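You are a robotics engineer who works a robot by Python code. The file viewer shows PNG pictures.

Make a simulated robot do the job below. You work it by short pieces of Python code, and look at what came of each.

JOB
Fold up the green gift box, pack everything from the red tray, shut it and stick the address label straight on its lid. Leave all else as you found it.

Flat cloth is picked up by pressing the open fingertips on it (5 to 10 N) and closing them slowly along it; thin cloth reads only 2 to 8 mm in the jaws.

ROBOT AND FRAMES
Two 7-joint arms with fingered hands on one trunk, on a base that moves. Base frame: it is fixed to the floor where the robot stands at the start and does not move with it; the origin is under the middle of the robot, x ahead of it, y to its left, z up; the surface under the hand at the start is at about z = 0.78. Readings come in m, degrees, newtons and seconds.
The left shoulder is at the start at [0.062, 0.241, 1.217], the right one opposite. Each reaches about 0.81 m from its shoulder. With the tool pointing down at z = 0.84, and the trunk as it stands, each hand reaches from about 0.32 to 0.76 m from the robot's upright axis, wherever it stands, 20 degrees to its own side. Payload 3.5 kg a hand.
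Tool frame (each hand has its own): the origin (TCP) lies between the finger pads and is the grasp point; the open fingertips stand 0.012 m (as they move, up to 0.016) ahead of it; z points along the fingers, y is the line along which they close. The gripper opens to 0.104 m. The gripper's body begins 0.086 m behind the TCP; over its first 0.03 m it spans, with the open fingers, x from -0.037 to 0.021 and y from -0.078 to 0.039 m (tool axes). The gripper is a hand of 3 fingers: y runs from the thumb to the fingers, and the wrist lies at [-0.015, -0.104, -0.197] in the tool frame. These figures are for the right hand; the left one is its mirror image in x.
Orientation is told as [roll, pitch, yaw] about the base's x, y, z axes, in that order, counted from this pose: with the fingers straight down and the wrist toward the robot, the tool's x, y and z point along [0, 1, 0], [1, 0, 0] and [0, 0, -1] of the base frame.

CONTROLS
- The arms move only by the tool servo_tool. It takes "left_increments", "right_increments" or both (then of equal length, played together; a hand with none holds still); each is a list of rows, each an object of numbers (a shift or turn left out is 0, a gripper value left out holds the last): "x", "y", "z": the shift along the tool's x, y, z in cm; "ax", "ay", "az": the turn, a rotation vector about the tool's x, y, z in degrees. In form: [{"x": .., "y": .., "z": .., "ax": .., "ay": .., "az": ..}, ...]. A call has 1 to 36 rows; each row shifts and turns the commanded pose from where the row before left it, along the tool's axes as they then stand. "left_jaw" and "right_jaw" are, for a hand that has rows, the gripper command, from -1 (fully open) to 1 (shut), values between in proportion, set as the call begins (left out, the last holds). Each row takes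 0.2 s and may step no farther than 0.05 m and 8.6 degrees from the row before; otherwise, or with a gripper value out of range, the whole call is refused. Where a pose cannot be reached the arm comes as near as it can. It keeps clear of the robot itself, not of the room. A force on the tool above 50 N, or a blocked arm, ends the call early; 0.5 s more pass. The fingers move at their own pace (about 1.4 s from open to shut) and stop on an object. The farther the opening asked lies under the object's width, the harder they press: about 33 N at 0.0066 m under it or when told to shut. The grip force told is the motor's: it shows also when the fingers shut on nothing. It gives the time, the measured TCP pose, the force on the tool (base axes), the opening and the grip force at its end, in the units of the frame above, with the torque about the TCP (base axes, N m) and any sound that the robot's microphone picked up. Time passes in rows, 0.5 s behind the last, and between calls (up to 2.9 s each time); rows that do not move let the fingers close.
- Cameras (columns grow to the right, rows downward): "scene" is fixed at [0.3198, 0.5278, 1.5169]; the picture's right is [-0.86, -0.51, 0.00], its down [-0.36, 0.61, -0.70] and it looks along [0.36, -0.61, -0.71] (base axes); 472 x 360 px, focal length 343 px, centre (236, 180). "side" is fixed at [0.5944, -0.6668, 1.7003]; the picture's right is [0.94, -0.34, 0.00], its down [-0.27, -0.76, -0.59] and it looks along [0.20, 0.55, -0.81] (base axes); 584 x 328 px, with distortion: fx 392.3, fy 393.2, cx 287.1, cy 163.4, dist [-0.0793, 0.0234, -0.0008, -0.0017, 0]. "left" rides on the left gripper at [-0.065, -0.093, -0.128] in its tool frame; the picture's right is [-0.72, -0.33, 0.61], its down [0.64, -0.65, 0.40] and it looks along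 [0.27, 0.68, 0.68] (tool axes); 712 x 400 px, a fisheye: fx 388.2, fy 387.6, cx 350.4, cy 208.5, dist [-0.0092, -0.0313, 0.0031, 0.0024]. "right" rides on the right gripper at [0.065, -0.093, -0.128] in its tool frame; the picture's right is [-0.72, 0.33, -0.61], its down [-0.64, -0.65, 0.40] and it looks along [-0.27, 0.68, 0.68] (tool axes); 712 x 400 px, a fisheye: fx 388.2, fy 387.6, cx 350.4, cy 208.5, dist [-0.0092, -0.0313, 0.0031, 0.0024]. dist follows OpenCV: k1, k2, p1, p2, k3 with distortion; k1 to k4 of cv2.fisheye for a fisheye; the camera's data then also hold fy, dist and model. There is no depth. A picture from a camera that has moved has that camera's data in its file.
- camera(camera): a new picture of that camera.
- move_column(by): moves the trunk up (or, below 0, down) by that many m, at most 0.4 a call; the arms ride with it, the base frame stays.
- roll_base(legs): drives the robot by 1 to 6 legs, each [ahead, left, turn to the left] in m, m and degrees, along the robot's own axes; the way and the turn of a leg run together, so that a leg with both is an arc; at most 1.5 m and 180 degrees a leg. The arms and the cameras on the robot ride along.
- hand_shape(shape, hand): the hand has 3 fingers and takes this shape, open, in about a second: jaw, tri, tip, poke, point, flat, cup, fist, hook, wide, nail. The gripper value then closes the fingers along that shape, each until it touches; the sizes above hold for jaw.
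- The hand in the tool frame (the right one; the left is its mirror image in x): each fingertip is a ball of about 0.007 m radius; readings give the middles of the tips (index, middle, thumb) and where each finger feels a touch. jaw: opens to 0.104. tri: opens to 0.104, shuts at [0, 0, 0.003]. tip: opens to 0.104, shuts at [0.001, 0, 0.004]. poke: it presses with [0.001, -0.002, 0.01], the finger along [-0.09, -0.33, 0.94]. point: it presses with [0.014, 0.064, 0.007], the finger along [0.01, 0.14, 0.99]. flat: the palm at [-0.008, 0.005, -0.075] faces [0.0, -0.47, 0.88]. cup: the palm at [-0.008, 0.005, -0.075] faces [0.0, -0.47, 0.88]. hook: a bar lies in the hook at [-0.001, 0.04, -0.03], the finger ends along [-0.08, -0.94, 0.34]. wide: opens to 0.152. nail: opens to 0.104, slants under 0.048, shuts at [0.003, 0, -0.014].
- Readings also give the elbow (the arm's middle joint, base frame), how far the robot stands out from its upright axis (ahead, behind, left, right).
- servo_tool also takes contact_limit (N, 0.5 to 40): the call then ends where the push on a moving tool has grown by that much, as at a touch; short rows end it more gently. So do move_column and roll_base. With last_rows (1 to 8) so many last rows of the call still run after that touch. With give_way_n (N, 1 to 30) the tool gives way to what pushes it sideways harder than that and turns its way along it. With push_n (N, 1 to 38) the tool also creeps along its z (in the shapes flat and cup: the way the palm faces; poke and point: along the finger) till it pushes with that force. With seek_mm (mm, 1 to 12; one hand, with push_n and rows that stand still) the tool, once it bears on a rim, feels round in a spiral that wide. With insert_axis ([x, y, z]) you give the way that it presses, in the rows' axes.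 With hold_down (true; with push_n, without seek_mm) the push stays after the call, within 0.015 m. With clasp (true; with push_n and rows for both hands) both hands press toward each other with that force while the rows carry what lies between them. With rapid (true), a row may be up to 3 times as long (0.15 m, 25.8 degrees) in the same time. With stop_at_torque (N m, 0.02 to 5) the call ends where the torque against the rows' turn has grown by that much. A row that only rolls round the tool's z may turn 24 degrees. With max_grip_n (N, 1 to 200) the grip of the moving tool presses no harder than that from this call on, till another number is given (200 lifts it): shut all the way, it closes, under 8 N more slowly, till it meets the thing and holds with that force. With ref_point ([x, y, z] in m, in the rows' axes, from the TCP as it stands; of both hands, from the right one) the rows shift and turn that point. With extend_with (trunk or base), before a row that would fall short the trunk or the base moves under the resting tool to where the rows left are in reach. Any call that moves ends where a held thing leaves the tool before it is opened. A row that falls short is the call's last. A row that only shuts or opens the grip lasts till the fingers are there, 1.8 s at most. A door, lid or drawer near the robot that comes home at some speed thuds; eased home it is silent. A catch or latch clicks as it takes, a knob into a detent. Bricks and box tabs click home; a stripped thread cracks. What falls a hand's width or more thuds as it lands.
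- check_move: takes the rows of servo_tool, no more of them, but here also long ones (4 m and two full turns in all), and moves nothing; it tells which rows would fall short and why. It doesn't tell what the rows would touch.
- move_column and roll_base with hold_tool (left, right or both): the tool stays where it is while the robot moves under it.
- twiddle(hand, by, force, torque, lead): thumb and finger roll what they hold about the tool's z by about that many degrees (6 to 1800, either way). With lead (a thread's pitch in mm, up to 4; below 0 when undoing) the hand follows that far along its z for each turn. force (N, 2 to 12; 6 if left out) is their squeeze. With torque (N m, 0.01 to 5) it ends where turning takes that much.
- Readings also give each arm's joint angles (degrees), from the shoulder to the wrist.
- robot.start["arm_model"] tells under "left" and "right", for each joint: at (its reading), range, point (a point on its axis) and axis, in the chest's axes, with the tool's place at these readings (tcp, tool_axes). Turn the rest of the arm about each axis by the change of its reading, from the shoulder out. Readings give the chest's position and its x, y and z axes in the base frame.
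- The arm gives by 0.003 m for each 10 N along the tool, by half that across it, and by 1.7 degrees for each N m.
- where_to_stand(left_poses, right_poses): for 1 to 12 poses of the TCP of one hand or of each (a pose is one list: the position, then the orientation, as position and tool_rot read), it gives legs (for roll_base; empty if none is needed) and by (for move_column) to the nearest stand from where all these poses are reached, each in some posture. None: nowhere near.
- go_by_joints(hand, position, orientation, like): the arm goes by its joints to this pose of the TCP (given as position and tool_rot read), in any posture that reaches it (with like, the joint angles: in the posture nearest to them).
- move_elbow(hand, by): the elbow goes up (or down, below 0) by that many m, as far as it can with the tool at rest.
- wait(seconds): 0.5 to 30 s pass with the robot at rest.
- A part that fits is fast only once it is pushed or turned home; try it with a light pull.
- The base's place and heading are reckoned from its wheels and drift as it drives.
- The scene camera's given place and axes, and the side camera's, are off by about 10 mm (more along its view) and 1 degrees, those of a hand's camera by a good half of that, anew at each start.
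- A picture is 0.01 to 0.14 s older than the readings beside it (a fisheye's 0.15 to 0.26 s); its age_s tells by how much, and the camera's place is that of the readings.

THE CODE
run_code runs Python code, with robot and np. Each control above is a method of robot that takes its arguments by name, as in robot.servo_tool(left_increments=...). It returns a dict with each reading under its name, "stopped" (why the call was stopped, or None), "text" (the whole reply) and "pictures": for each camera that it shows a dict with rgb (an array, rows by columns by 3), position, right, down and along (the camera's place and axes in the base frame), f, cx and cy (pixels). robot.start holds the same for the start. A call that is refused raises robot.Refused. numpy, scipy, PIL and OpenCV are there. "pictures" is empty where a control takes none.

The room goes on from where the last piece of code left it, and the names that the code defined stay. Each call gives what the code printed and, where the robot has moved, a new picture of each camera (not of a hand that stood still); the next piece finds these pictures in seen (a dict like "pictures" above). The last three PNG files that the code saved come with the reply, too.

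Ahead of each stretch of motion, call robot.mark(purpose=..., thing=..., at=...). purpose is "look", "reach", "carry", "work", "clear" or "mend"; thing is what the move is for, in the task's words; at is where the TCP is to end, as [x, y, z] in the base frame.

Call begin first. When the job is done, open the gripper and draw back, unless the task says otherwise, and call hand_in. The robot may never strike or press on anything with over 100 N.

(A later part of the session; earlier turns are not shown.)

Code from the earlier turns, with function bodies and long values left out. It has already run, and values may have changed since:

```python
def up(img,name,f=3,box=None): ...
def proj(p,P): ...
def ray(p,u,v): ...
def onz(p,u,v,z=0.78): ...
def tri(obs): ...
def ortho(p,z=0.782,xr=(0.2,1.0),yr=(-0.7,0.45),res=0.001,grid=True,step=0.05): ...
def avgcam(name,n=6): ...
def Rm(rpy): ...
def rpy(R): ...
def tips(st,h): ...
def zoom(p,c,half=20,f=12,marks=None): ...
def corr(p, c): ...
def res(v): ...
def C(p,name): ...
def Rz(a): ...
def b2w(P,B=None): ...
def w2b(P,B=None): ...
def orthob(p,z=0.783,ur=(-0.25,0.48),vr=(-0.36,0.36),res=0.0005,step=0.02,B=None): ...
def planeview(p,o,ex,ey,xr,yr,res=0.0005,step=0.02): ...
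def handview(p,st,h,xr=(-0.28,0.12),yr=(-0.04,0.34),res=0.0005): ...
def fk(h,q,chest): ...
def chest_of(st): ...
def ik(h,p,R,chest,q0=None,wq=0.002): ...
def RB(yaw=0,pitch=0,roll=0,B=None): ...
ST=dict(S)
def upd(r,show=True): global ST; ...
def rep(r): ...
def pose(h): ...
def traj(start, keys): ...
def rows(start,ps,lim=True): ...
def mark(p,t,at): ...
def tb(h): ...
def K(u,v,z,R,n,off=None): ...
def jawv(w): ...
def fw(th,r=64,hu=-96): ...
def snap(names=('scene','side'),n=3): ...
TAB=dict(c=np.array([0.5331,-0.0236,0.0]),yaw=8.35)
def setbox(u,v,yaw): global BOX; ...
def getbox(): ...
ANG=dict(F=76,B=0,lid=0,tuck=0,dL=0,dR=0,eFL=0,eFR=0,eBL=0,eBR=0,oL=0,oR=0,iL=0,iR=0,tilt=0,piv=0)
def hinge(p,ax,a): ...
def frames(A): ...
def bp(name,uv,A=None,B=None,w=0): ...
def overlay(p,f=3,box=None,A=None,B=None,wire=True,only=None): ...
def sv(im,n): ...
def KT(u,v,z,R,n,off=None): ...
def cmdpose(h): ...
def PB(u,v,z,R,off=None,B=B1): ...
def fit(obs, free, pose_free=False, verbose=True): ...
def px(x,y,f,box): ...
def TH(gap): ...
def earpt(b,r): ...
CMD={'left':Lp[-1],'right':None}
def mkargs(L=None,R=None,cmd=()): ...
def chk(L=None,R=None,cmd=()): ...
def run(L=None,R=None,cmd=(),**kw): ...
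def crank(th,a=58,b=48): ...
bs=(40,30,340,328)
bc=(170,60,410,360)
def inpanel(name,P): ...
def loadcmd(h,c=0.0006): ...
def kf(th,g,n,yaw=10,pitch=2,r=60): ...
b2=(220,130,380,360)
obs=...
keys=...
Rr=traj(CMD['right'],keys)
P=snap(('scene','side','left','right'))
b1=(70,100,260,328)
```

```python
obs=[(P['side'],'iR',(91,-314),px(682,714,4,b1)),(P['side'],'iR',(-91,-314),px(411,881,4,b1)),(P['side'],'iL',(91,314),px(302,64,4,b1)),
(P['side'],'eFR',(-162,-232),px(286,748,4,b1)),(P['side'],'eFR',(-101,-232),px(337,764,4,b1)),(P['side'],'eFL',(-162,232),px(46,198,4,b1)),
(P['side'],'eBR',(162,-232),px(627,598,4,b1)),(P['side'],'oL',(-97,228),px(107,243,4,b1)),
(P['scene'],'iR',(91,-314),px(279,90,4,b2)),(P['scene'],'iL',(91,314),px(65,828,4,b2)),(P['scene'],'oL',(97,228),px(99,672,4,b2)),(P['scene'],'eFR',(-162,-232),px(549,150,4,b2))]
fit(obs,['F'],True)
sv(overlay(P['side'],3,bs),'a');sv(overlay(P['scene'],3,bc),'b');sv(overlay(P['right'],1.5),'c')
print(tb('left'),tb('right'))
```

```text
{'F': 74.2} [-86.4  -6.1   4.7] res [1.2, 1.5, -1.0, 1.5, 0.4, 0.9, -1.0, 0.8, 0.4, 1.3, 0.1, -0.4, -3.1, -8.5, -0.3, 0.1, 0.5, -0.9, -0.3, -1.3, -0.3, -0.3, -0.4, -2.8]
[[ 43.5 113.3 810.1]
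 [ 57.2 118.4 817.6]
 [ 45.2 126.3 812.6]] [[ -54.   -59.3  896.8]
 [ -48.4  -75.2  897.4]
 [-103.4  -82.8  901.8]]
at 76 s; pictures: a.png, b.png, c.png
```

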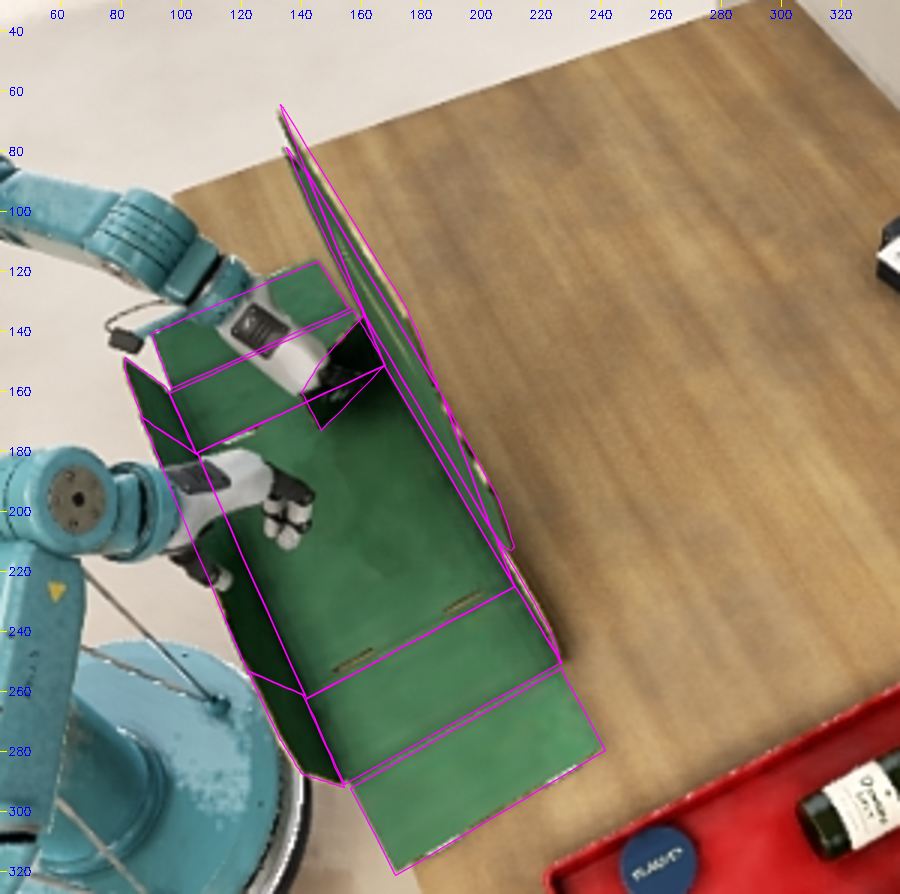

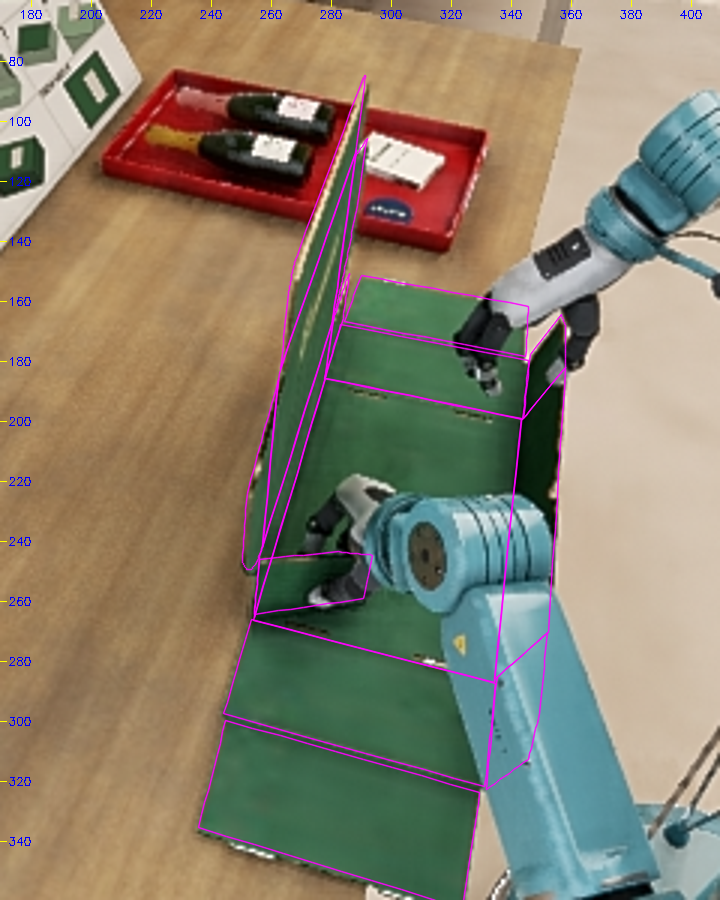

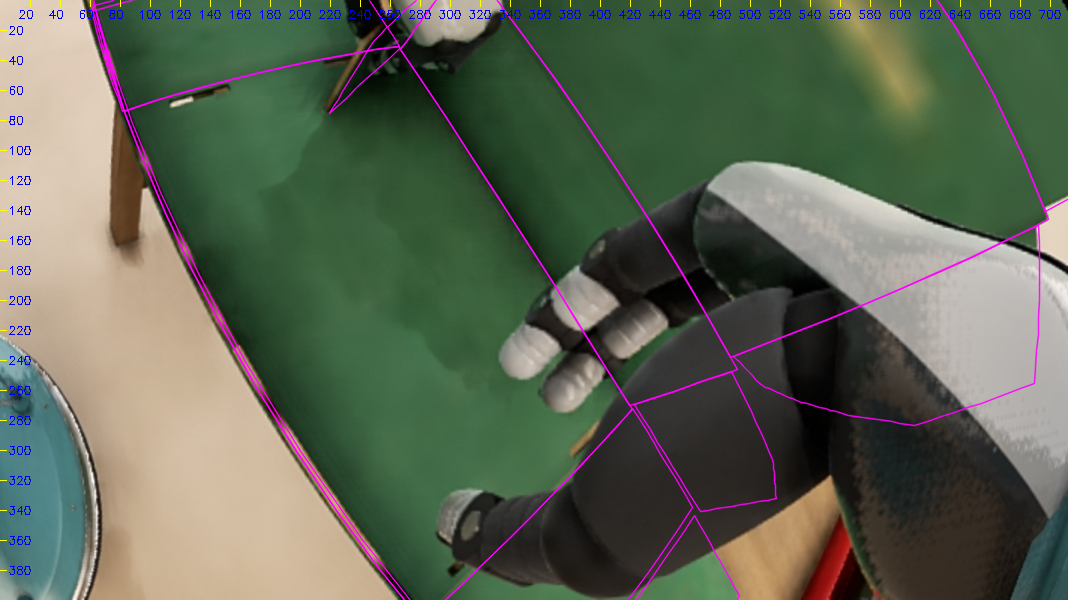

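```python
obs=[o for o in obs if o[1]!='eBR']
fit(obs,['F'],True)
b3=(120,55,240,260);b4=(240,75,310,260)
sv(overlay(P['side'],5,b3,wire=False),'a');sv(overlay(P['side'],5,b3,only=['lid','tuck','dR','dL','B','eBR']),'b');sv(np.hstack([overlay(P['scene'],5,b4,wire=False),overlay(P['scene'],5,b4,only=['lid','tuck','dR','dL','B','eBR'])]),'c')
```

```text
{'F': 73.3} [-86.2  -3.5   4.9] res [1.2, 0.2, -0.8, 0.2, -0.0, 0.4, -1.2, -0.0, 0.5, 0.3, -0.5, -0.7, -0.6, -0.3, -0.1, -0.4, -0.4, 0.1, -0.6, 0.9, -0.5, -2.2]
at 76 s; pictures: a.png, b.png, c.png
```

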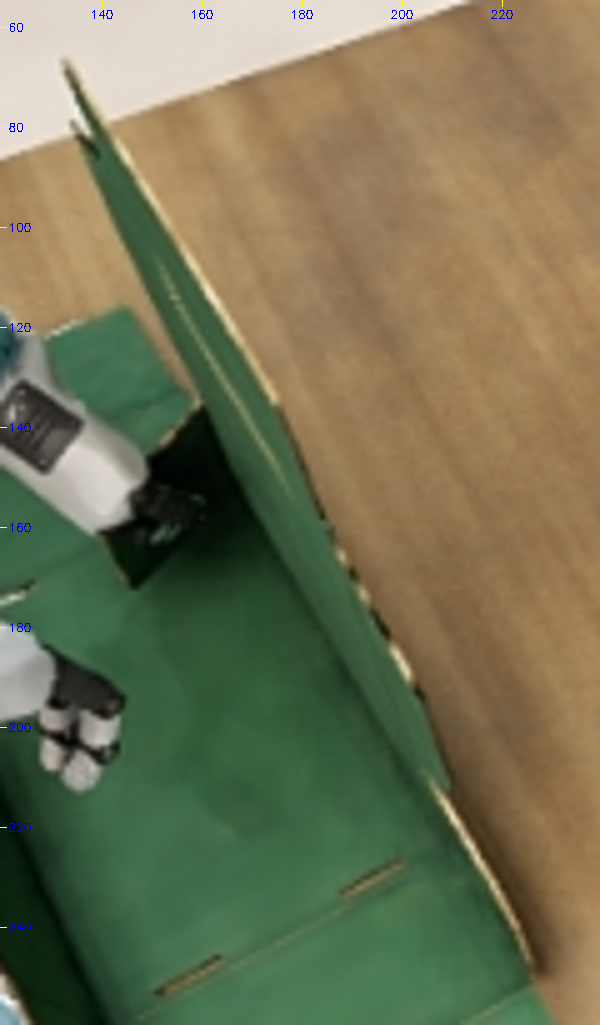

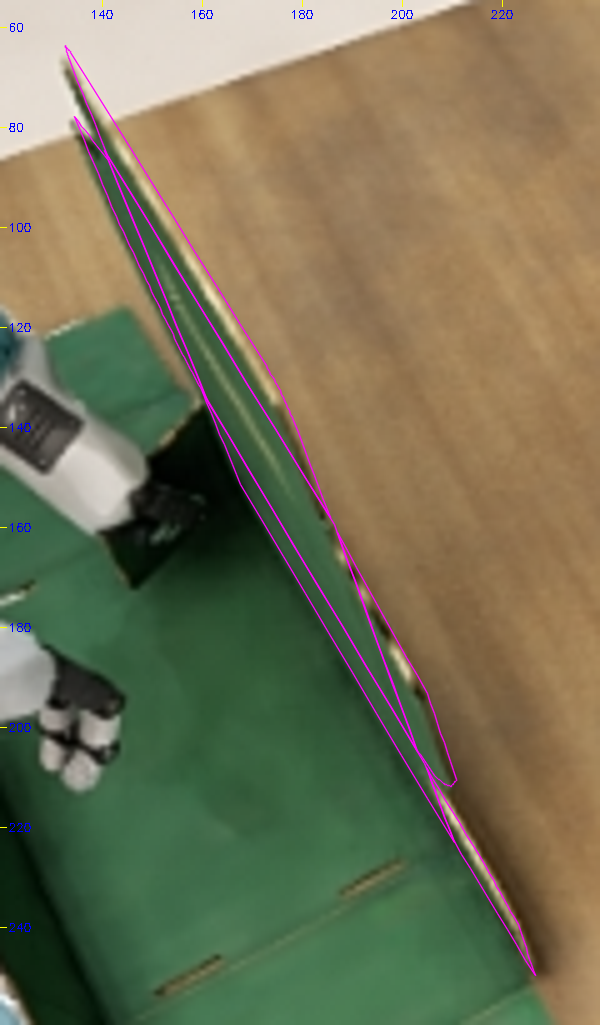

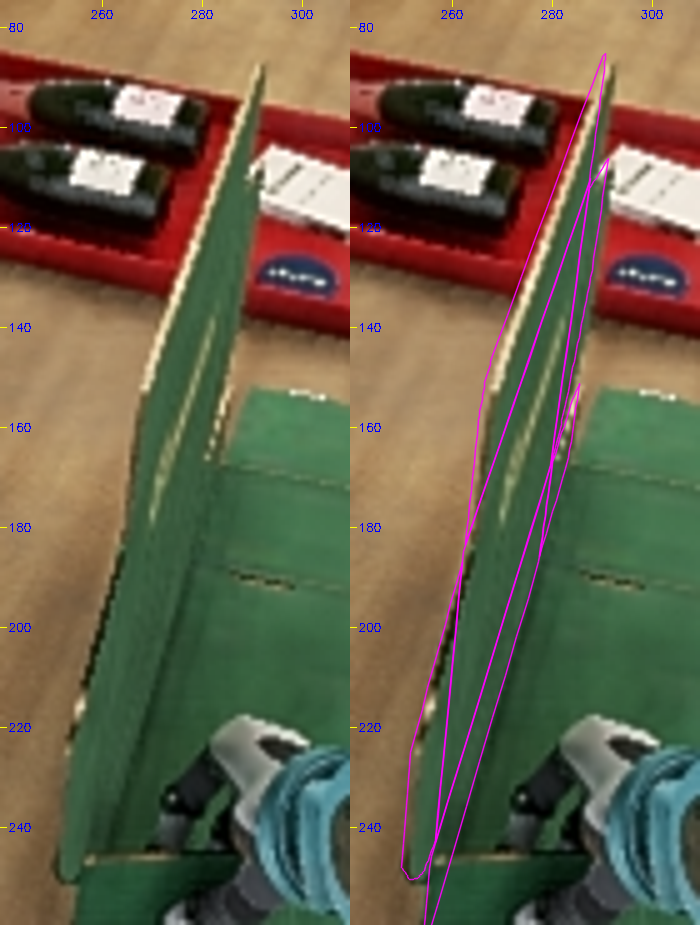

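```python
ANG['B']=91.4
am=robot.start['arm_model']['right']
print([j['range'] for j in am['joints']] if isinstance(am,dict) and 'joints' in am else am)
q0=np.array(ST['right_joint angles'])
def FI(g): return np.array([0.006,(g/2+7)/1000,0.003])
def FM(g): return np.array([-0.011,(g/2+7)/1000,0.004])
for yaw in (60,75,90):
  for be in (50,65,80,90):
    p,R,_=K(-88,-215,768,RB(yaw,0,-be),1,FM(60))
    o=ik('right',p,R,chest_of(ST),q0)
    print(yaw,be,[np.round(x,3) if np.ndim(x)==0 else np.round(x,0) for x in o])
print('table edge', [(v,(w2b(b2w([-0.139,(v-3.5)/1000,0.78],TAB))*1000).round(0)[:2]) for v in (-314,-215,215,314)])
```

```text
{'at': [30.89, 22.56, -6.56, 133.19, 22.49, -115.12, 22.0], 'range': [[-66.0, 170.0], [-23.0, 147.0], [-147.0, 147.0], [2.0, 144.0], [-164.0, 164.0], [-115.0, 115.0], [-172.0, 172.0]], 'point': [[0.02, -0.1735, 0.0], [0.02, -0.2405, 0.0], [0.0629, -0.2752, -0.0717], [0.1881, -0.3532, -0.2254], [0.2432, -0.3289, -0.1538], [0.3026, -0.2647, 0.0141], [0.3406, -0.2647, -0.0256]], 'axis': [[0.0, -1.0, 0.0], [-0.8582, 0.0, -0.5134], [0.4741, -0.3836, -0.7925], [-0.0976, -0.9174, 0.3857], [0.3136, 0.3395, 0.8868], [0.2711, -0.927, 0.259], [0.6908, 0.0, -0.723]], 'slides': [False, False, False, False, False, False, False], 'tcp': [0.4293, -0.2496, -0.1696], 'tool_axes': [[-0.0003, 1.0, -0.0002], [0.9932, 0.0003, 0.1166], [0.1166, -0.0002, -0.9932]]}
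60 50 [array([ 17.,  70., -69., 111., -63., -23.,  55.]), np.float64(0.0), np.float64(0.002), array([[ 0., -0.,  1.],
       [ 0., -0.,  1.],
       [ 0., -0.,  1.],
       [ 0., -1.,  1.],
       [ 0., -0.,  1.],
       [ 0., -0.,  1.],
       [ 0., -0.,  1.]])]
60 65 [array([ 31.,  66., -94., 104., -81., -46.,  64.]), np.float64(0.0), np.float64(0.001), array([[ 0., -0.,  1.],
       [ 0., -0.,  1.],
       [ 0., -0.,  1.],
       [ 0., -1.,  1.],
       [ 0., -0.,  1.],
       [ 0., -0.,  1.],
       [ 0., -0.,  1.]])]
60 80 [array([  34.,   58., -105.,   93.,  -89.,  -64.,   64.]), np.float64(0.0), np.float64(0.001), array([[ 0., -0.,  1.],
       [ 0., -0.,  1.],
       [ 0., -0.,  1.],
       [ 0., -0.,  1.],
       [ 0., -0.,  1.],
       [ 0., -0.,  1.],
       [ 0., -0.,  1.]])]
60 90 [array([  34.,   51., -109.,   83.,  -92.,  -76.,   63.]), np.float64(0.0), np.float64(0.001), array([[ 0., -0.,  1.],
       [ 0., -0.,  1.],
       [ 0., -0.,  1.],
       [ 0., -0.,  1.],
       [ 0., -0.,  1.],
       [ 0., -0.,  1.],
       [ 0., -0.,  1.]])]
75 50 [array([  2.,  67., -44., 103.,  -0.,   8., -18.]), np.float64(0.0), np.float64(0.001), array([[ 0., -0.,  1.],
       [ 0., -0.,  1.],
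       [ 0., -0.,  1.],
       [ 0., -1.,  1.],
       [ 0., -0.,  1.],
       [ 0., -0.,  1.],
       [ 0., -0.,  1.]])]
75 65 [array([-13.,  54., -25.,  96.,  -1.,  19., -38.]), np.float64(0.0), np.float64(0.001), array([[ 0., -0.,  1.],
       [ 0., -0.,  1.],
       [ 0., -0.,  1.],
       [ 0., -0.,  1.],
       [ 0., -0.,  1.],
       [ 0., -0.,  1.],
       [ 0., -0.,  1.]])]
75 80 [array([  43.,   59., -114.,   85., -106.,  -61.,   81.]), np.float64(0.0), np.float64(0.001), array([[ 0., -0.,  1.],
       [ 0., -0.,  1.],
       [ 0., -0.,  1.],
       [ 0., -0.,  1.],
       [ 0., -0.,  1.],
       [ 0., -0.,  1.],
       [ 0., -0.,  1.]])]
75 90 [array([  41.,   53., -117.,   75., -106.,  -74.,   79.]), np.float64(0.0), np.float64(0.001), array([[ 0., -0.,  1.],
       [ 0., -0.,  1.],
       [ 0., -0.,  1.],
       [ 0., -0.,  1.],
       [ 0., -0.,  1.],
       [ 0., -0.,  1.],
       [ 0., -0.,  1.]])]
90 50 [array([ 30.,  70., -73.,  92.,  -6.,  25., -12.]), np.float64(0.0), np.float64(0.001), array([[ 0., -0.,  1.],
       [ 0., -0.,  1.],
       [ 0., -0.,  1.],
       [ 0., -1.,  1.],
       [ 0., -1.,  1.],
       [ 0., -0.,  1.],
       [ 0., -0.,  1.]])]
90 65 [array([ 11.,  64., -54.,  86.,   4.,  35., -37.]), np.float64(0.0), np.float64(0.001), array([[ 0., -0.,  1.],
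       [ 0., -0.,  1.],
       [ 0., -0.,  1.],
       [ 0., -1.,  1.],
       [ 0., -1.,  1.],
       [ 0., -0.,  1.],
       [ 0., -0.,  1.]])]
90 80 [array([  6.,  54., -46.,  73.,   6.,  50., -53.]), np.float64(0.0), np.float64(0.001), array([[ 0., -0.,  1.],
       [ 0., -0.,  1.],
       [ 0., -0.,  1.],
       [ 0., -0.,  1.],
       [ 0., -0.,  1.],
       [ 0., -0.,  1.],
       [ 0., -0.,  1.]])]
90 90 [array([  47.,   50., -124.,   62., -119.,  -78.,   94.]), np.float64(0.0), np.float64(0.001), array([[ 0., -0.,  1.],
       [ 0., -0.,  1.],
       [ 0., -0.,  1.],
       [ 0., -0.,  1.],
       [ 0., -0.,  1.],
       [ 0., -0.,  1.],
       [ 0., -0.,  1.]])]
table edge [(-314, array([ -79., -308.])), (-215, array([ -71., -210.])), (215, array([-34., 219.])), (314, array([-26., 317.]))]
at 76 s; pictures: none, as the robot has not moved
```

```python
def ebr(e,r=76,d=9):
    t=np.radians(e);return 94.7-r*np.sin(t)+d*np.cos(t),-141-r*np.cos(t)-d*np.sin(t)
o=FI(40)
Ra=RB(35,-8,12)
keys=[K(25,-185,892,RB(28,-3,6),4,o),K(92,-240,874,Ra,3,o),K(112,-232,848,Ra,2,o),K(108,-220,832,Ra,1,o)]
keys+=[K(*ebr(e),830,RB(35+e*0.2,-8,12),2,o) for e in (22,46,70,91)]
Rr=traj(pose('right'),keys)
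print([ (w2b(p+R@o)*1000).round(0).tolist() for p,R in Rr])
if chk(None,Rr):
    mark('work','right back ear of the green gift box',Rr[-1][0])
    r=run(None,Rr)
    print(tb('right'))
    P=snap(('scene','side'));ANG['eBR']=91
    sv(overlay(P['side'],3,bs),'a');sv(overlay(P['scene'],3,bc),'b')
```

```text
[[-42.0, -85.0, 898.0], [-22.0, -119.0, 896.0], [2.0, -156.0, 895.0], [25.0, -185.0, 892.0], [49.0, -209.0, 888.0], [73.0, -231.0, 882.0], [92.0, -240.0, 874.0], [105.0, -238.0, 862.0], [112.0, -232.0, 848.0], [108.0, -220.0, 832.0], [94.0, -217.0, 830.0], [75.0, -215.0, 830.0], [60.0, -209.0, 830.0], [46.0, -200.0, 830.0], [35.0, -189.0, 830.0], [26.0, -175.0, 830.0], [21.0, -160.0, 830.0], [19.0, -149.0, 830.0]]
check: every row is in reach
t 80.1 stopped None
  left box [ 47.5 106.1 814.7] rot [ 24.7  -0.3 -73.2] F [ 2.3  3.2 20.5] T [0.16, 0.08, 0.08] w 0.0002 29.9 q [24, 21, -44, 109, 15, -64, -18]
  right box [   8.1 -178.   825.3] rot [12.2 -8.6 52.6] F [-1.  -9.2  0.9] T [0.28, 0.01, -0.13] w 0.0397 0.0 q [46, 42, -47, 73, 100, -64, -56]
   left_touch : [[-0.0048, -0.0074, 0.001], [0.0105, -0.01, 0.0027], [0.0001, -0.0122, 0.0017]]
   right_touch : [[0.0117, 0.041, -0.02], None, None]
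   right joints allow a turn about the tool's z of : [210.0, -50.0]
[[  16.9 -157.4  826.8]
 [  32.8 -162.4  823.7]
 [  -9.2 -198.6  818.3]]
at 80 s; pictures: scene, right, side, a.png, b.png
```

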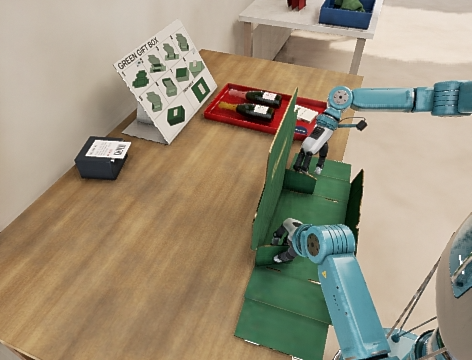

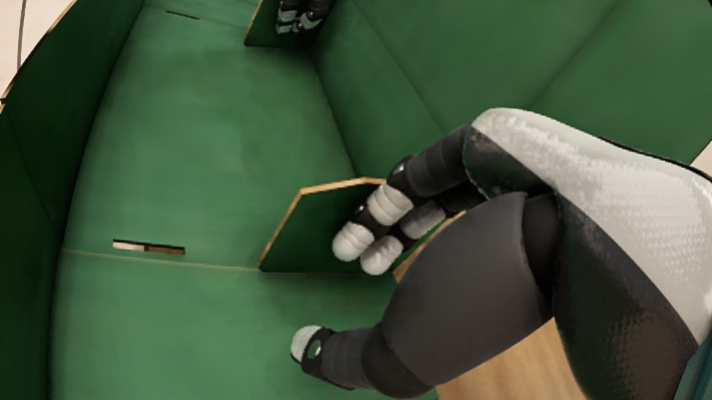

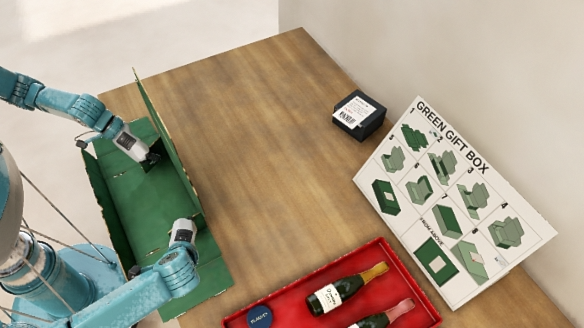

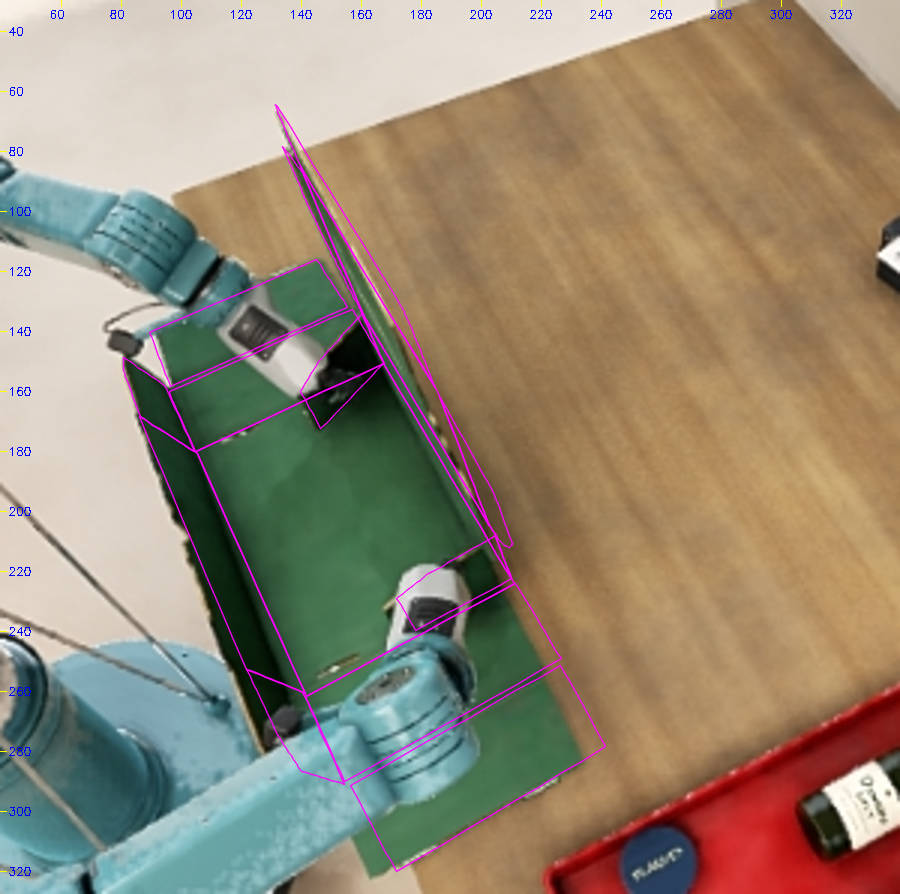

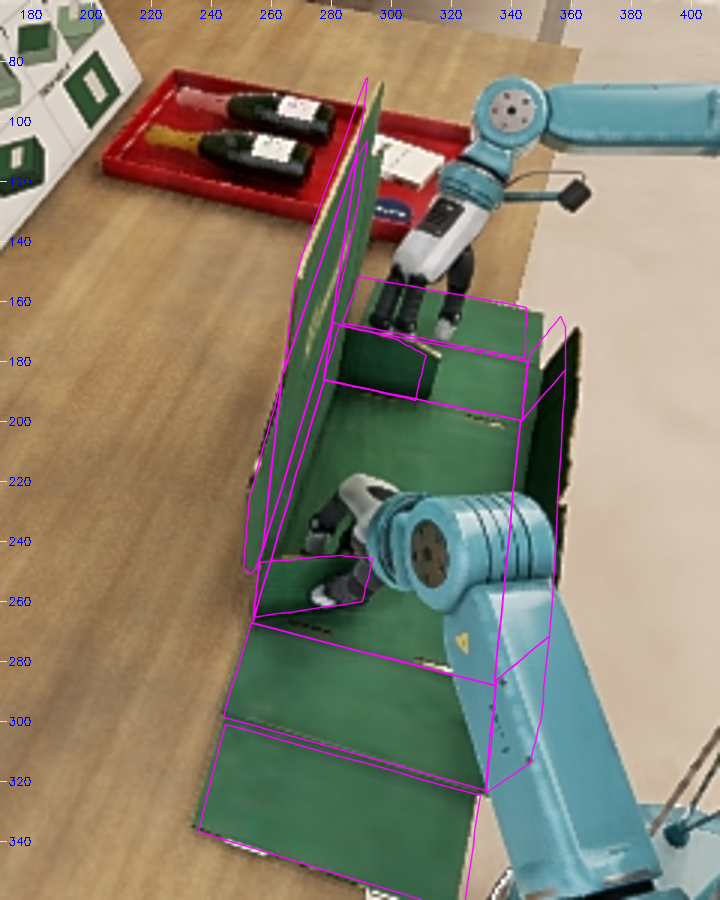

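```python
P=snap(('scene','side','left','right'))
b1=(70,100,260,328);b5=(0,0,460,400)
sv(overlay(P['side'],4,b1,wire=False),'a');sv(overlay(P['scene'],4,b2,wire=False),'b');sv(overlay(P['right'],2.5,b5,wire=False),'c')
```

```text
at 80 s; pictures: a.png, b.png, c.png
```

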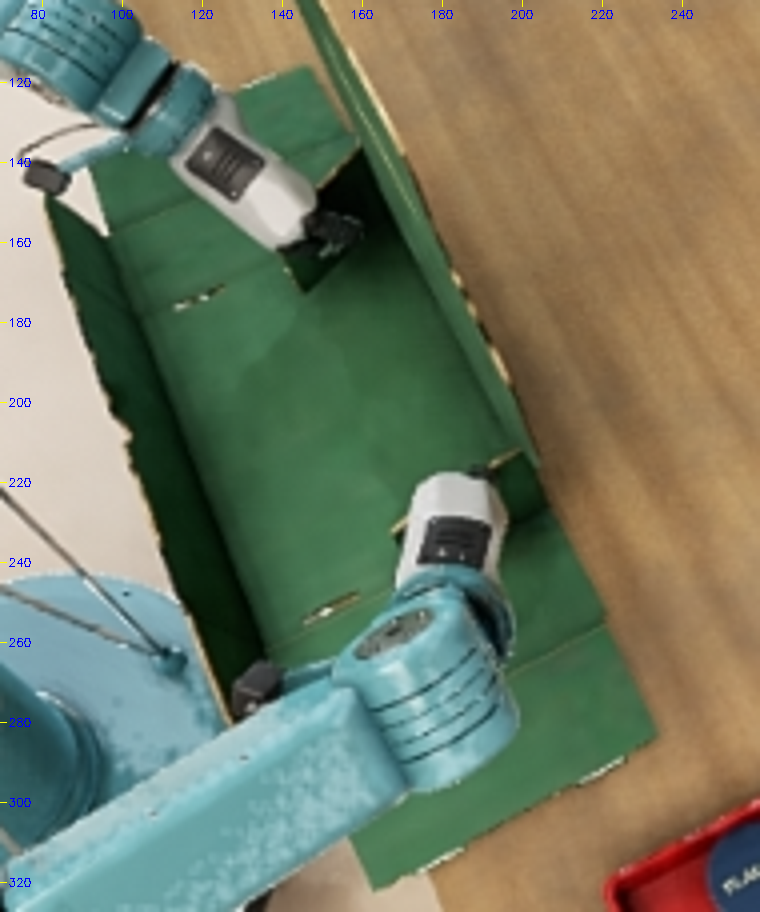

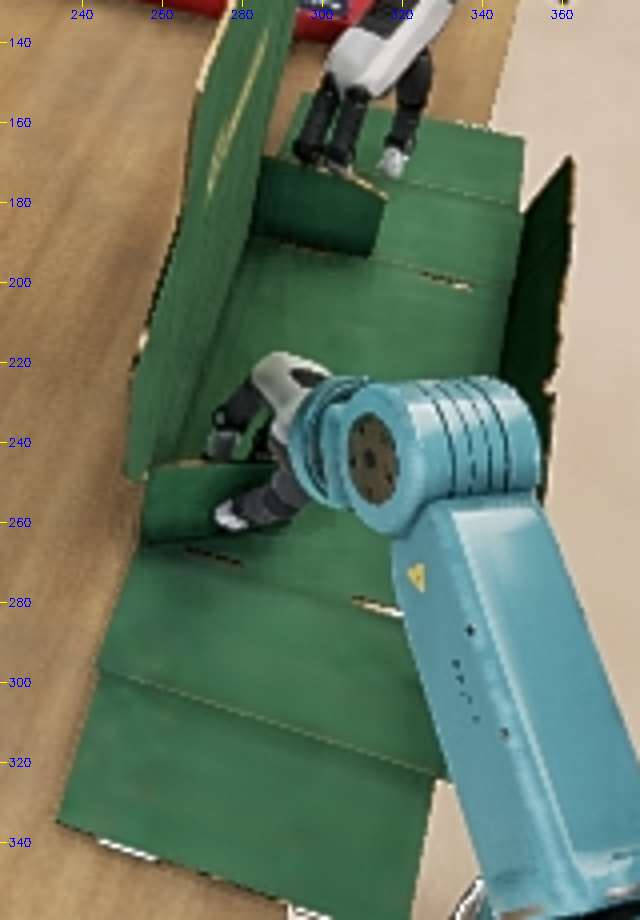

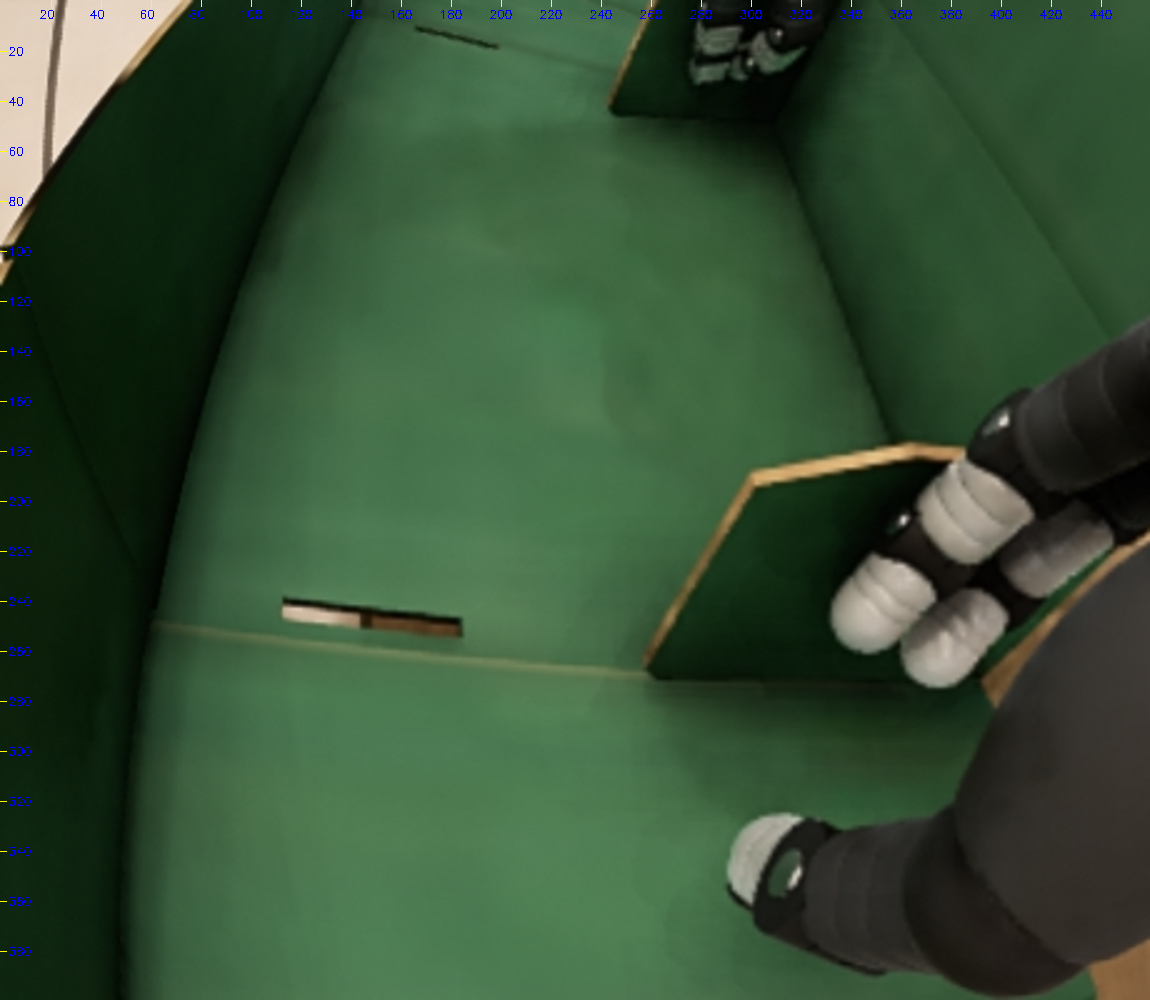

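```python
obs=[(P['side'],'iR',(91,-314),px(657,736,4,b1)),(P['side'],'iR',(-91,-314),px(375,891,4,b1)),(P['side'],'iL',(91,314),px(308,64,4,b1)),
(P['side'],'eFL',(-162,232),px(47,196,4,b1)),(P['side'],'oL',(-97,228),px(109,238,4,b1)),
(P['scene'],'iR',(-91,-314),px(523,138,4,b2)),(P['scene'],'iL',(91,314),px(58,821,4,b2)),(P['scene'],'oL',(97,228),px(97,668,4,b2)),(P['scene'],'eFR',(-162,-232),px(571,157,4,b2)),
(P['scene'],'eBR',(162,-232),px(387,199,4,b2)),(P['scene'],'eBR',(101,-232),px(370,254,4,b2)),
(P['right'],'eBR',(162,-232),px(752,480,2.5,b5)),(P['right'],'eBR',(101,-232),px(648,668,2.5,b5)),(P['right'],'eBL',(101,232),px(611,111,2.5,b5)),(P['right'],'base',(-96,-144),px(152,623,2.5,b5))]
fit(obs,['F','eBR','eBL'],True)
sv(overlay(P['side'],3,bs),'a');sv(overlay(P['right'],1.6),'c')
print(tb('left'),tb('right'))
for q in [(283,606),(461,628),(152,623),(640,674),(360,620)]: print(q,(w2b(onz(P['right'],*px(*q,2.5,b5),0.783))*1000).round(1))
```

```text
{'F': 73.3, 'eBR': 87.5, 'eBL': 117.1} [-95.3  -4.1   2.6] res [0.0, 0.7, -1.4, 1.5, -0.1, 0.7, -1.1, -1.3, -1.4, -0.0, 1.7, -0.1, 0.2, -0.5, 0.4, 0.2, 0.6, -1.6, 0.8, -1.7, 1.1, -0.6, 4.1, -2.5, -1.6, 1.4, 0.1, -0.1, -1.1, -0.6]
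[[ 47.3 110.8 810.5]
 [ 60.8 116.4 817.9]
 [ 48.6 123.8 813. ]] [[  32.5 -156.3  826.8]
 [  48.6 -160.7  823.7]
 [   8.1 -198.5  818.3]]
(283, 606) [ -68.9 -136.4  783. ]
(461, 628) [ -32.3 -136.7  783. ]
(152, 623) [ -95.3 -144.2  783. ]
(640, 674) [   5.3 -143.8  783. ]
(360, 620) [ -53.  -137.5  783. ]
at 80 s; pictures: a.png, c.png
```

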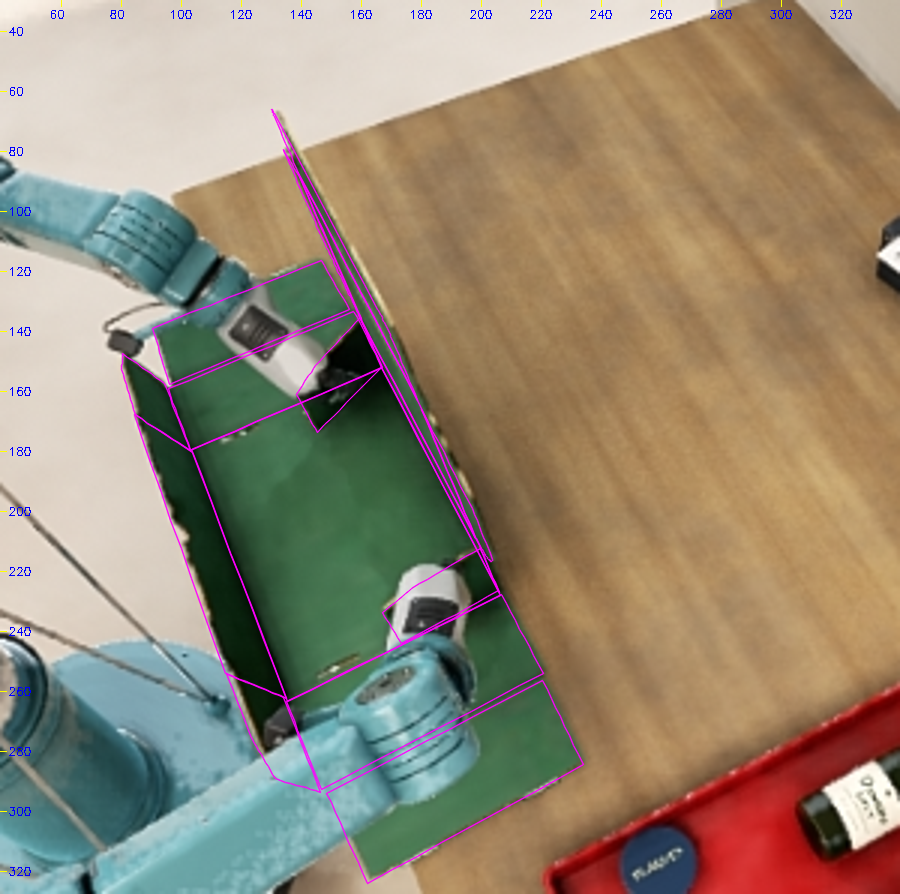

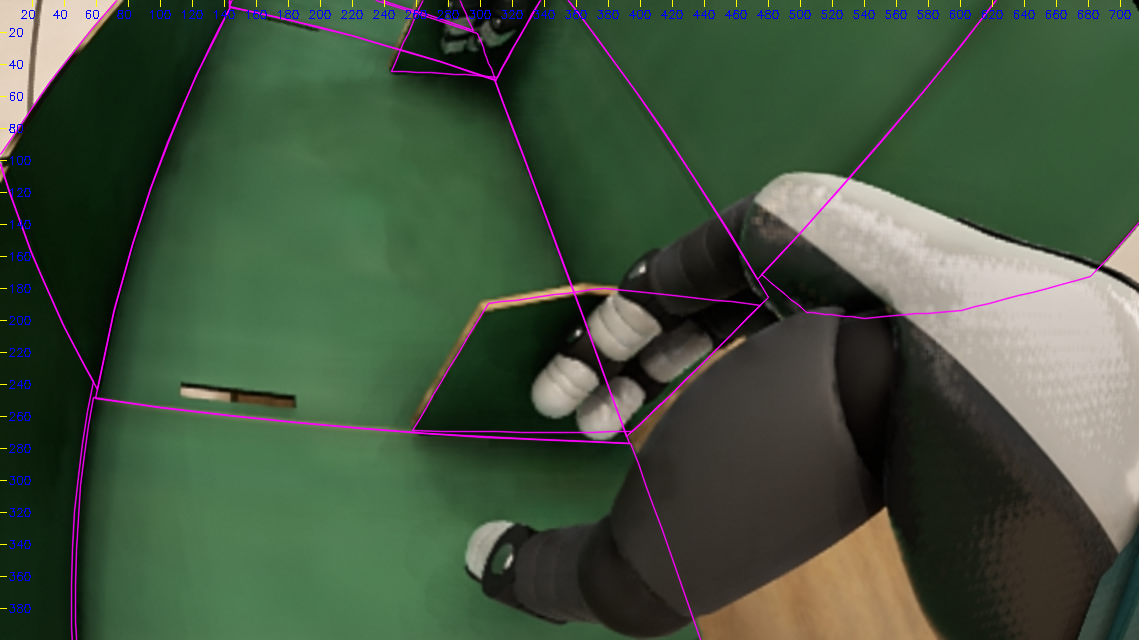

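```python
def FC(g): return np.array([-0.0025,(g/2+7)/1000,0.0035])
def efp(e,s=-1,a=72,b=48,d=12,F=None):
    F=np.radians(F or ANG['F']);t=np.radians(e);n=np.array([np.sin(F),0,np.cos(F)]);w=np.array([-np.cos(F),0,np.sin(F)]);y=np.array([0,s,0])
    return np.array([-96,141*s,782])+b*w+a*(np.sin(t)*n+np.cos(t)*y)+d*(-np.cos(t)*n+np.sin(t)*y)
o=FC(104)
keys=[K(25,-190,834,RB(56,-7,8),2,FC(62)),K(-40,-242,850,RB(63,-4,-2),3,FC(100)),K(-108,-252,854,RB(70,0,-12),3,o),K(-136,-232,838,RB(74,0,-17),2,o),K(*efp(0,d=19),RB(76,0,-18),1,o)]
keys+=[K(*efp(e,d=d),RB(y,0,-be),2,o) for e,d,y,be in ((30,17,80,17),(60,13,85,14),(88,10,92,10),(112,11,98,8),(131,13,104,6))]
Rr=traj(CMD['right'],keys)
print([ (w2b(p+R@o)*1000).round(0).tolist() for p,R in Rr])
if chk(None,Rr,cmd=['right']):
    mark('work','right front ear of the green gift box',Rr[-1][0])
    r=run(None,Rr,cmd=['right'],right_jaw=-1)
    print(tb('right'))
    P=snap(('scene','side','right'));ANG['eFR']=131
    sv(overlay(P['side'],3,bs),'a');sv(overlay(P['scene'],3,bc),'b');sv(overlay(P['right'],1.5),'c')
```

```text
[[51.0, -146.0, 834.0], [37.0, -173.0, 837.0], [16.0, -199.0, 841.0], [-12.0, -225.0, 846.0], [-39.0, -240.0, 850.0], [-64.0, -247.0, 852.0], [-88.0, -251.0, 853.0], [-108.0, -252.0, 854.0], [-126.0, -245.0, 849.0], [-136.0, -232.0, 838.0], [-128.0, -213.0, 823.0], [-110.0, -212.0, 827.0], [-89.0, -212.0, 834.0], [-71.0, -203.0, 840.0], [-56.0, -188.0, 844.0], [-46.0, -171.0, 847.0], [-41.0, -154.0, 849.0], [-41.0, -138.0, 848.0], [-42.0, -124.0, 848.0], [-46.0, -111.0, 847.0], [-50.0, -104.0, 846.0]]
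check: every row is in reach
t 85.0 stopped None
  left box [ 52.1 108.6 814.5] rot [ 24.7  -0.4 -70.9] F [ 1.7  2.6 19.7] T [0.14, 0.13, 0.08] w 0.0002 30.4 q [24, 21, -44, 109, 15, -64, -18]
  right box [ -37.9 -162.2  848.5] rot [ -6.2  -0.2 104.3] F [ 0.5 -0.2  0.4] T [-0.01, 0.01, -0.01] w 0.0975 0.1 q [48, 45, -50, 91, 94, -81, -86]
   left_touch : [[-0.0069, -0.0081, 0.0013], [0.0109, -0.0108, 0.001], [-0.0008, -0.0122, 0.0024]]
   right_touch : [[0.0097, 0.0639, 0.0081], None, None]
   right joints allow a turn about the tool's z of : [190.0, -130.0]
[[ -57.4 -108.9  845.3]
 [ -42.2 -100.8  847.8]
 [ -22.6 -219.3  845.8]]
at 85 s; pictures: scene, right, side, a.png, b.png, c.png
```

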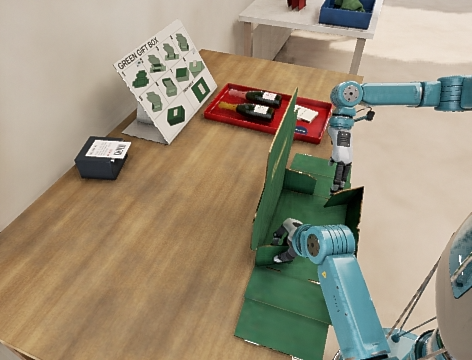

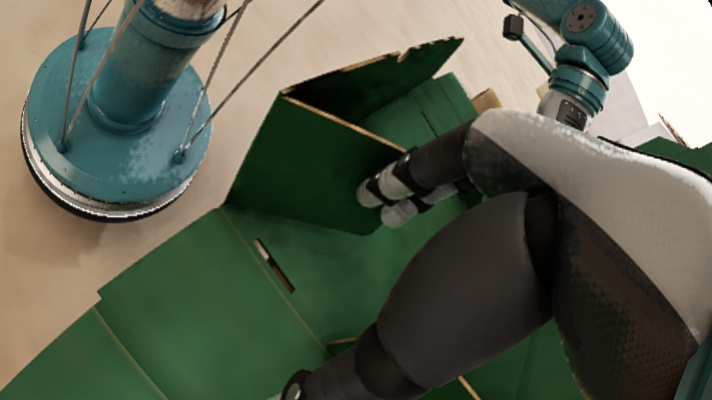

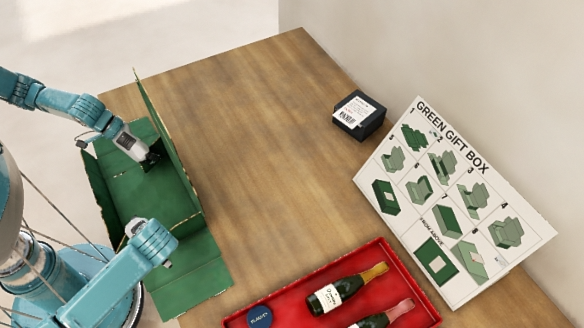

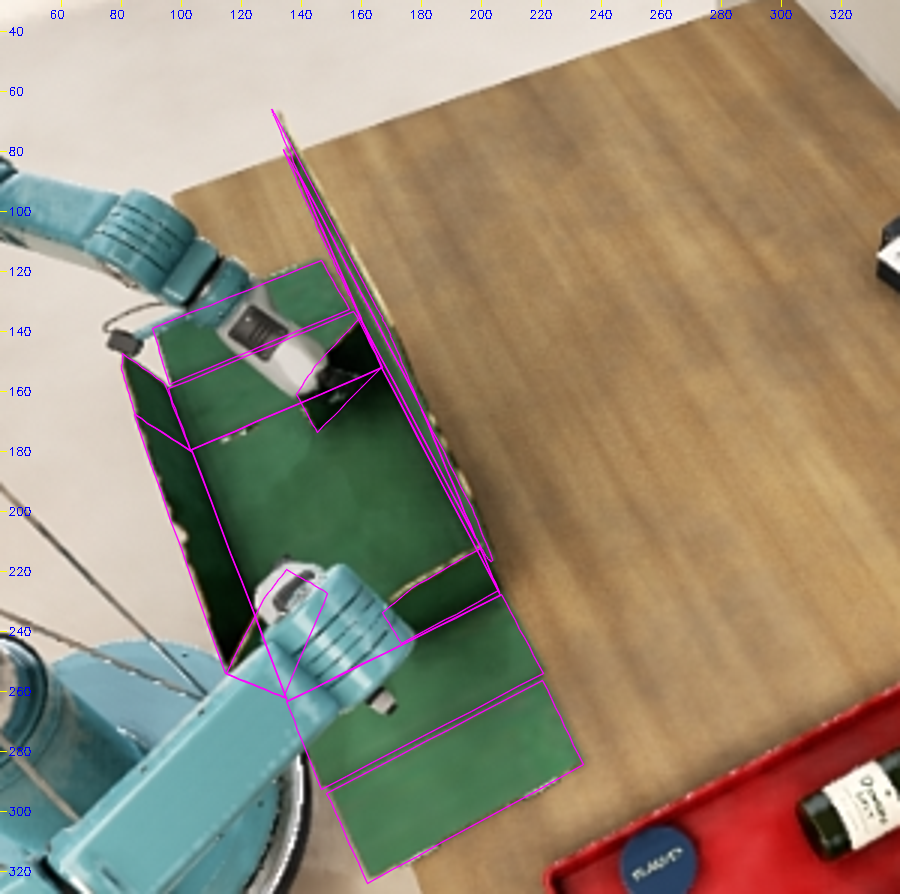

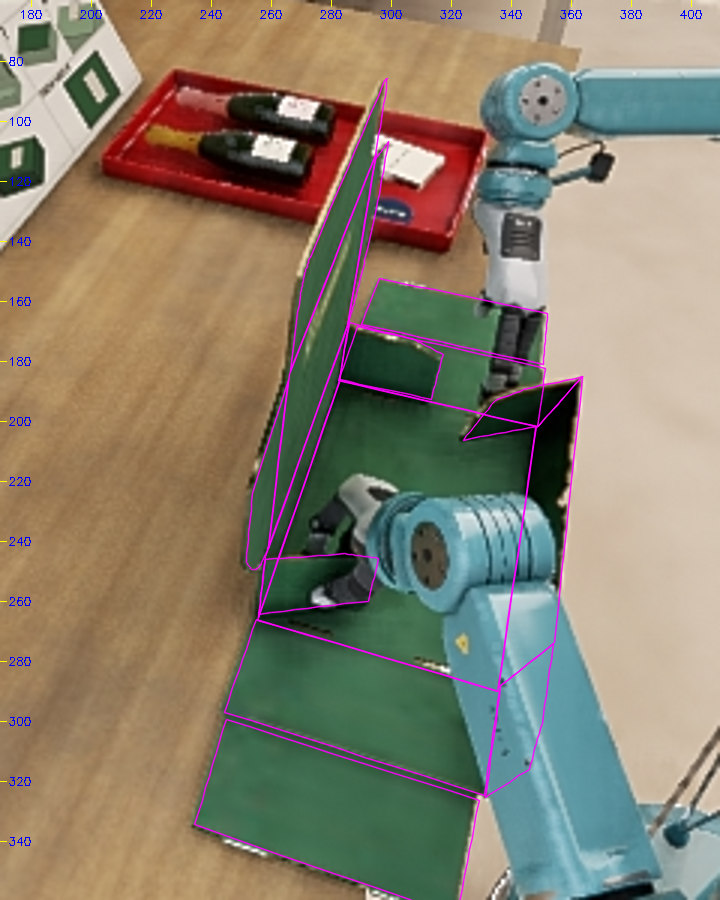

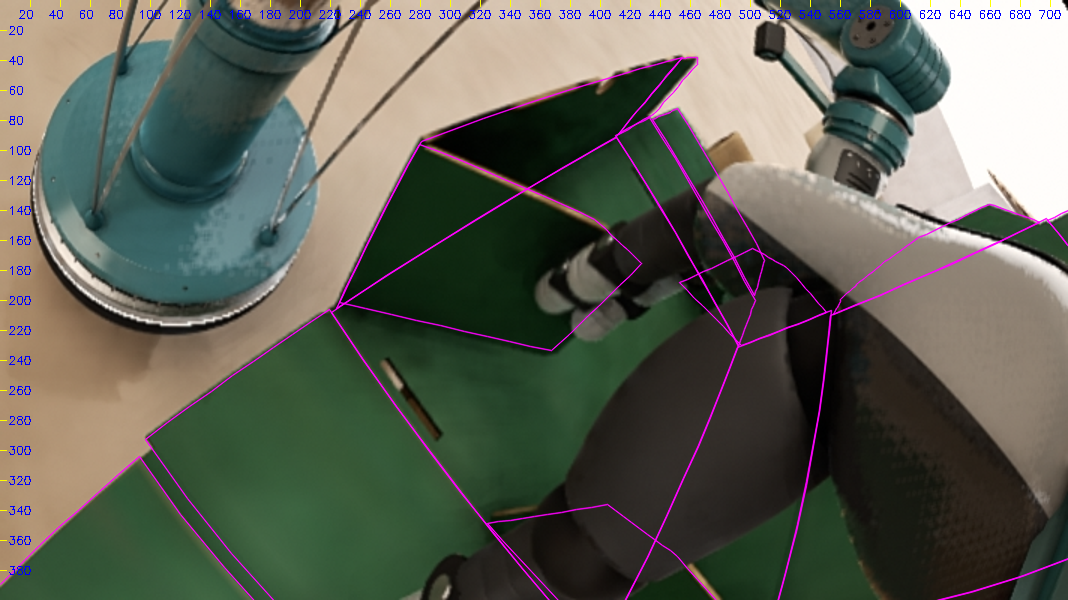

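```python
Pm=P['right']
sv(overlay(Pm,5,(0,190,260,400),wire=False),'c')
o=FC(70)
def arc(al,rho=138): t=np.radians(al);return -144-rho*np.cos(t),782+rho*np.sin(t)
keys=[K(*efp(95,d=14),RB(97,0,-12),2,FC(80)),K(-50,-200,848,RB(91,0,-22),2,o),K(-98,-255,842,RB(87,0,-42),3,o),K(-128,-280,797,RB(86,0,-64),3,o),K(-118,-282,757,RB(86,0,-76),2,o),K(-82,-282,752,RB(86,0,-80),2,o),
      K(-78,-281,792,RB(86,-2,-79),2,o),K(-62,*arc(23),RB(87,-11,-73),2,o),K(-42,*arc(43),RB(88,-27,-60),4,o)]
Rr=traj(pose('right'),keys)
print([ (w2b(p+R@o)*1000).round(0).tolist() for p,R in Rr])
print(chk(None,Rr))
```

```text
[[-43.0, -134.0, 847.0], [-39.0, -154.0, 849.0], [-42.0, -176.0, 849.0], [-50.0, -200.0, 848.0], [-64.0, -221.0, 847.0], [-82.0, -240.0, 845.0], [-98.0, -255.0, 842.0], [-111.0, -266.0, 833.0], [-123.0, -275.0, 816.0], [-128.0, -280.0, 797.0], [-125.0, -281.0, 774.0], [-118.0, -282.0, 757.0], [-99.0, -282.0, 753.0], [-82.0, -282.0, 752.0], [-80.0, -282.0, 767.0], [-78.0, -281.0, 792.0], [-71.0, -277.0, 815.0], [-62.0, -271.0, 836.0], [-56.0, -264.0, 850.0], [-49.0, -256.0, 863.0], [-44.0, -249.0, 872.0], [-42.0, -245.0, 876.0]]
check: right hand would fall short: row 11, 12, 13, 14 (row 11: joint 7 at its end (1 is at the shoulder); short by 0.009 m and 3.0 degrees; another posture of the arm reaches the last pose; with extend_with the robot looks for a place from which the rows are in reach)
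right fingertips at the last pose, as now bent (base frame): [[0.436, -0.273, 0.877], [0.445, -0.278, 0.891], [0.454, -0.378, 0.829]]
False
at 86 s; pictures: scene, side, c.png
```

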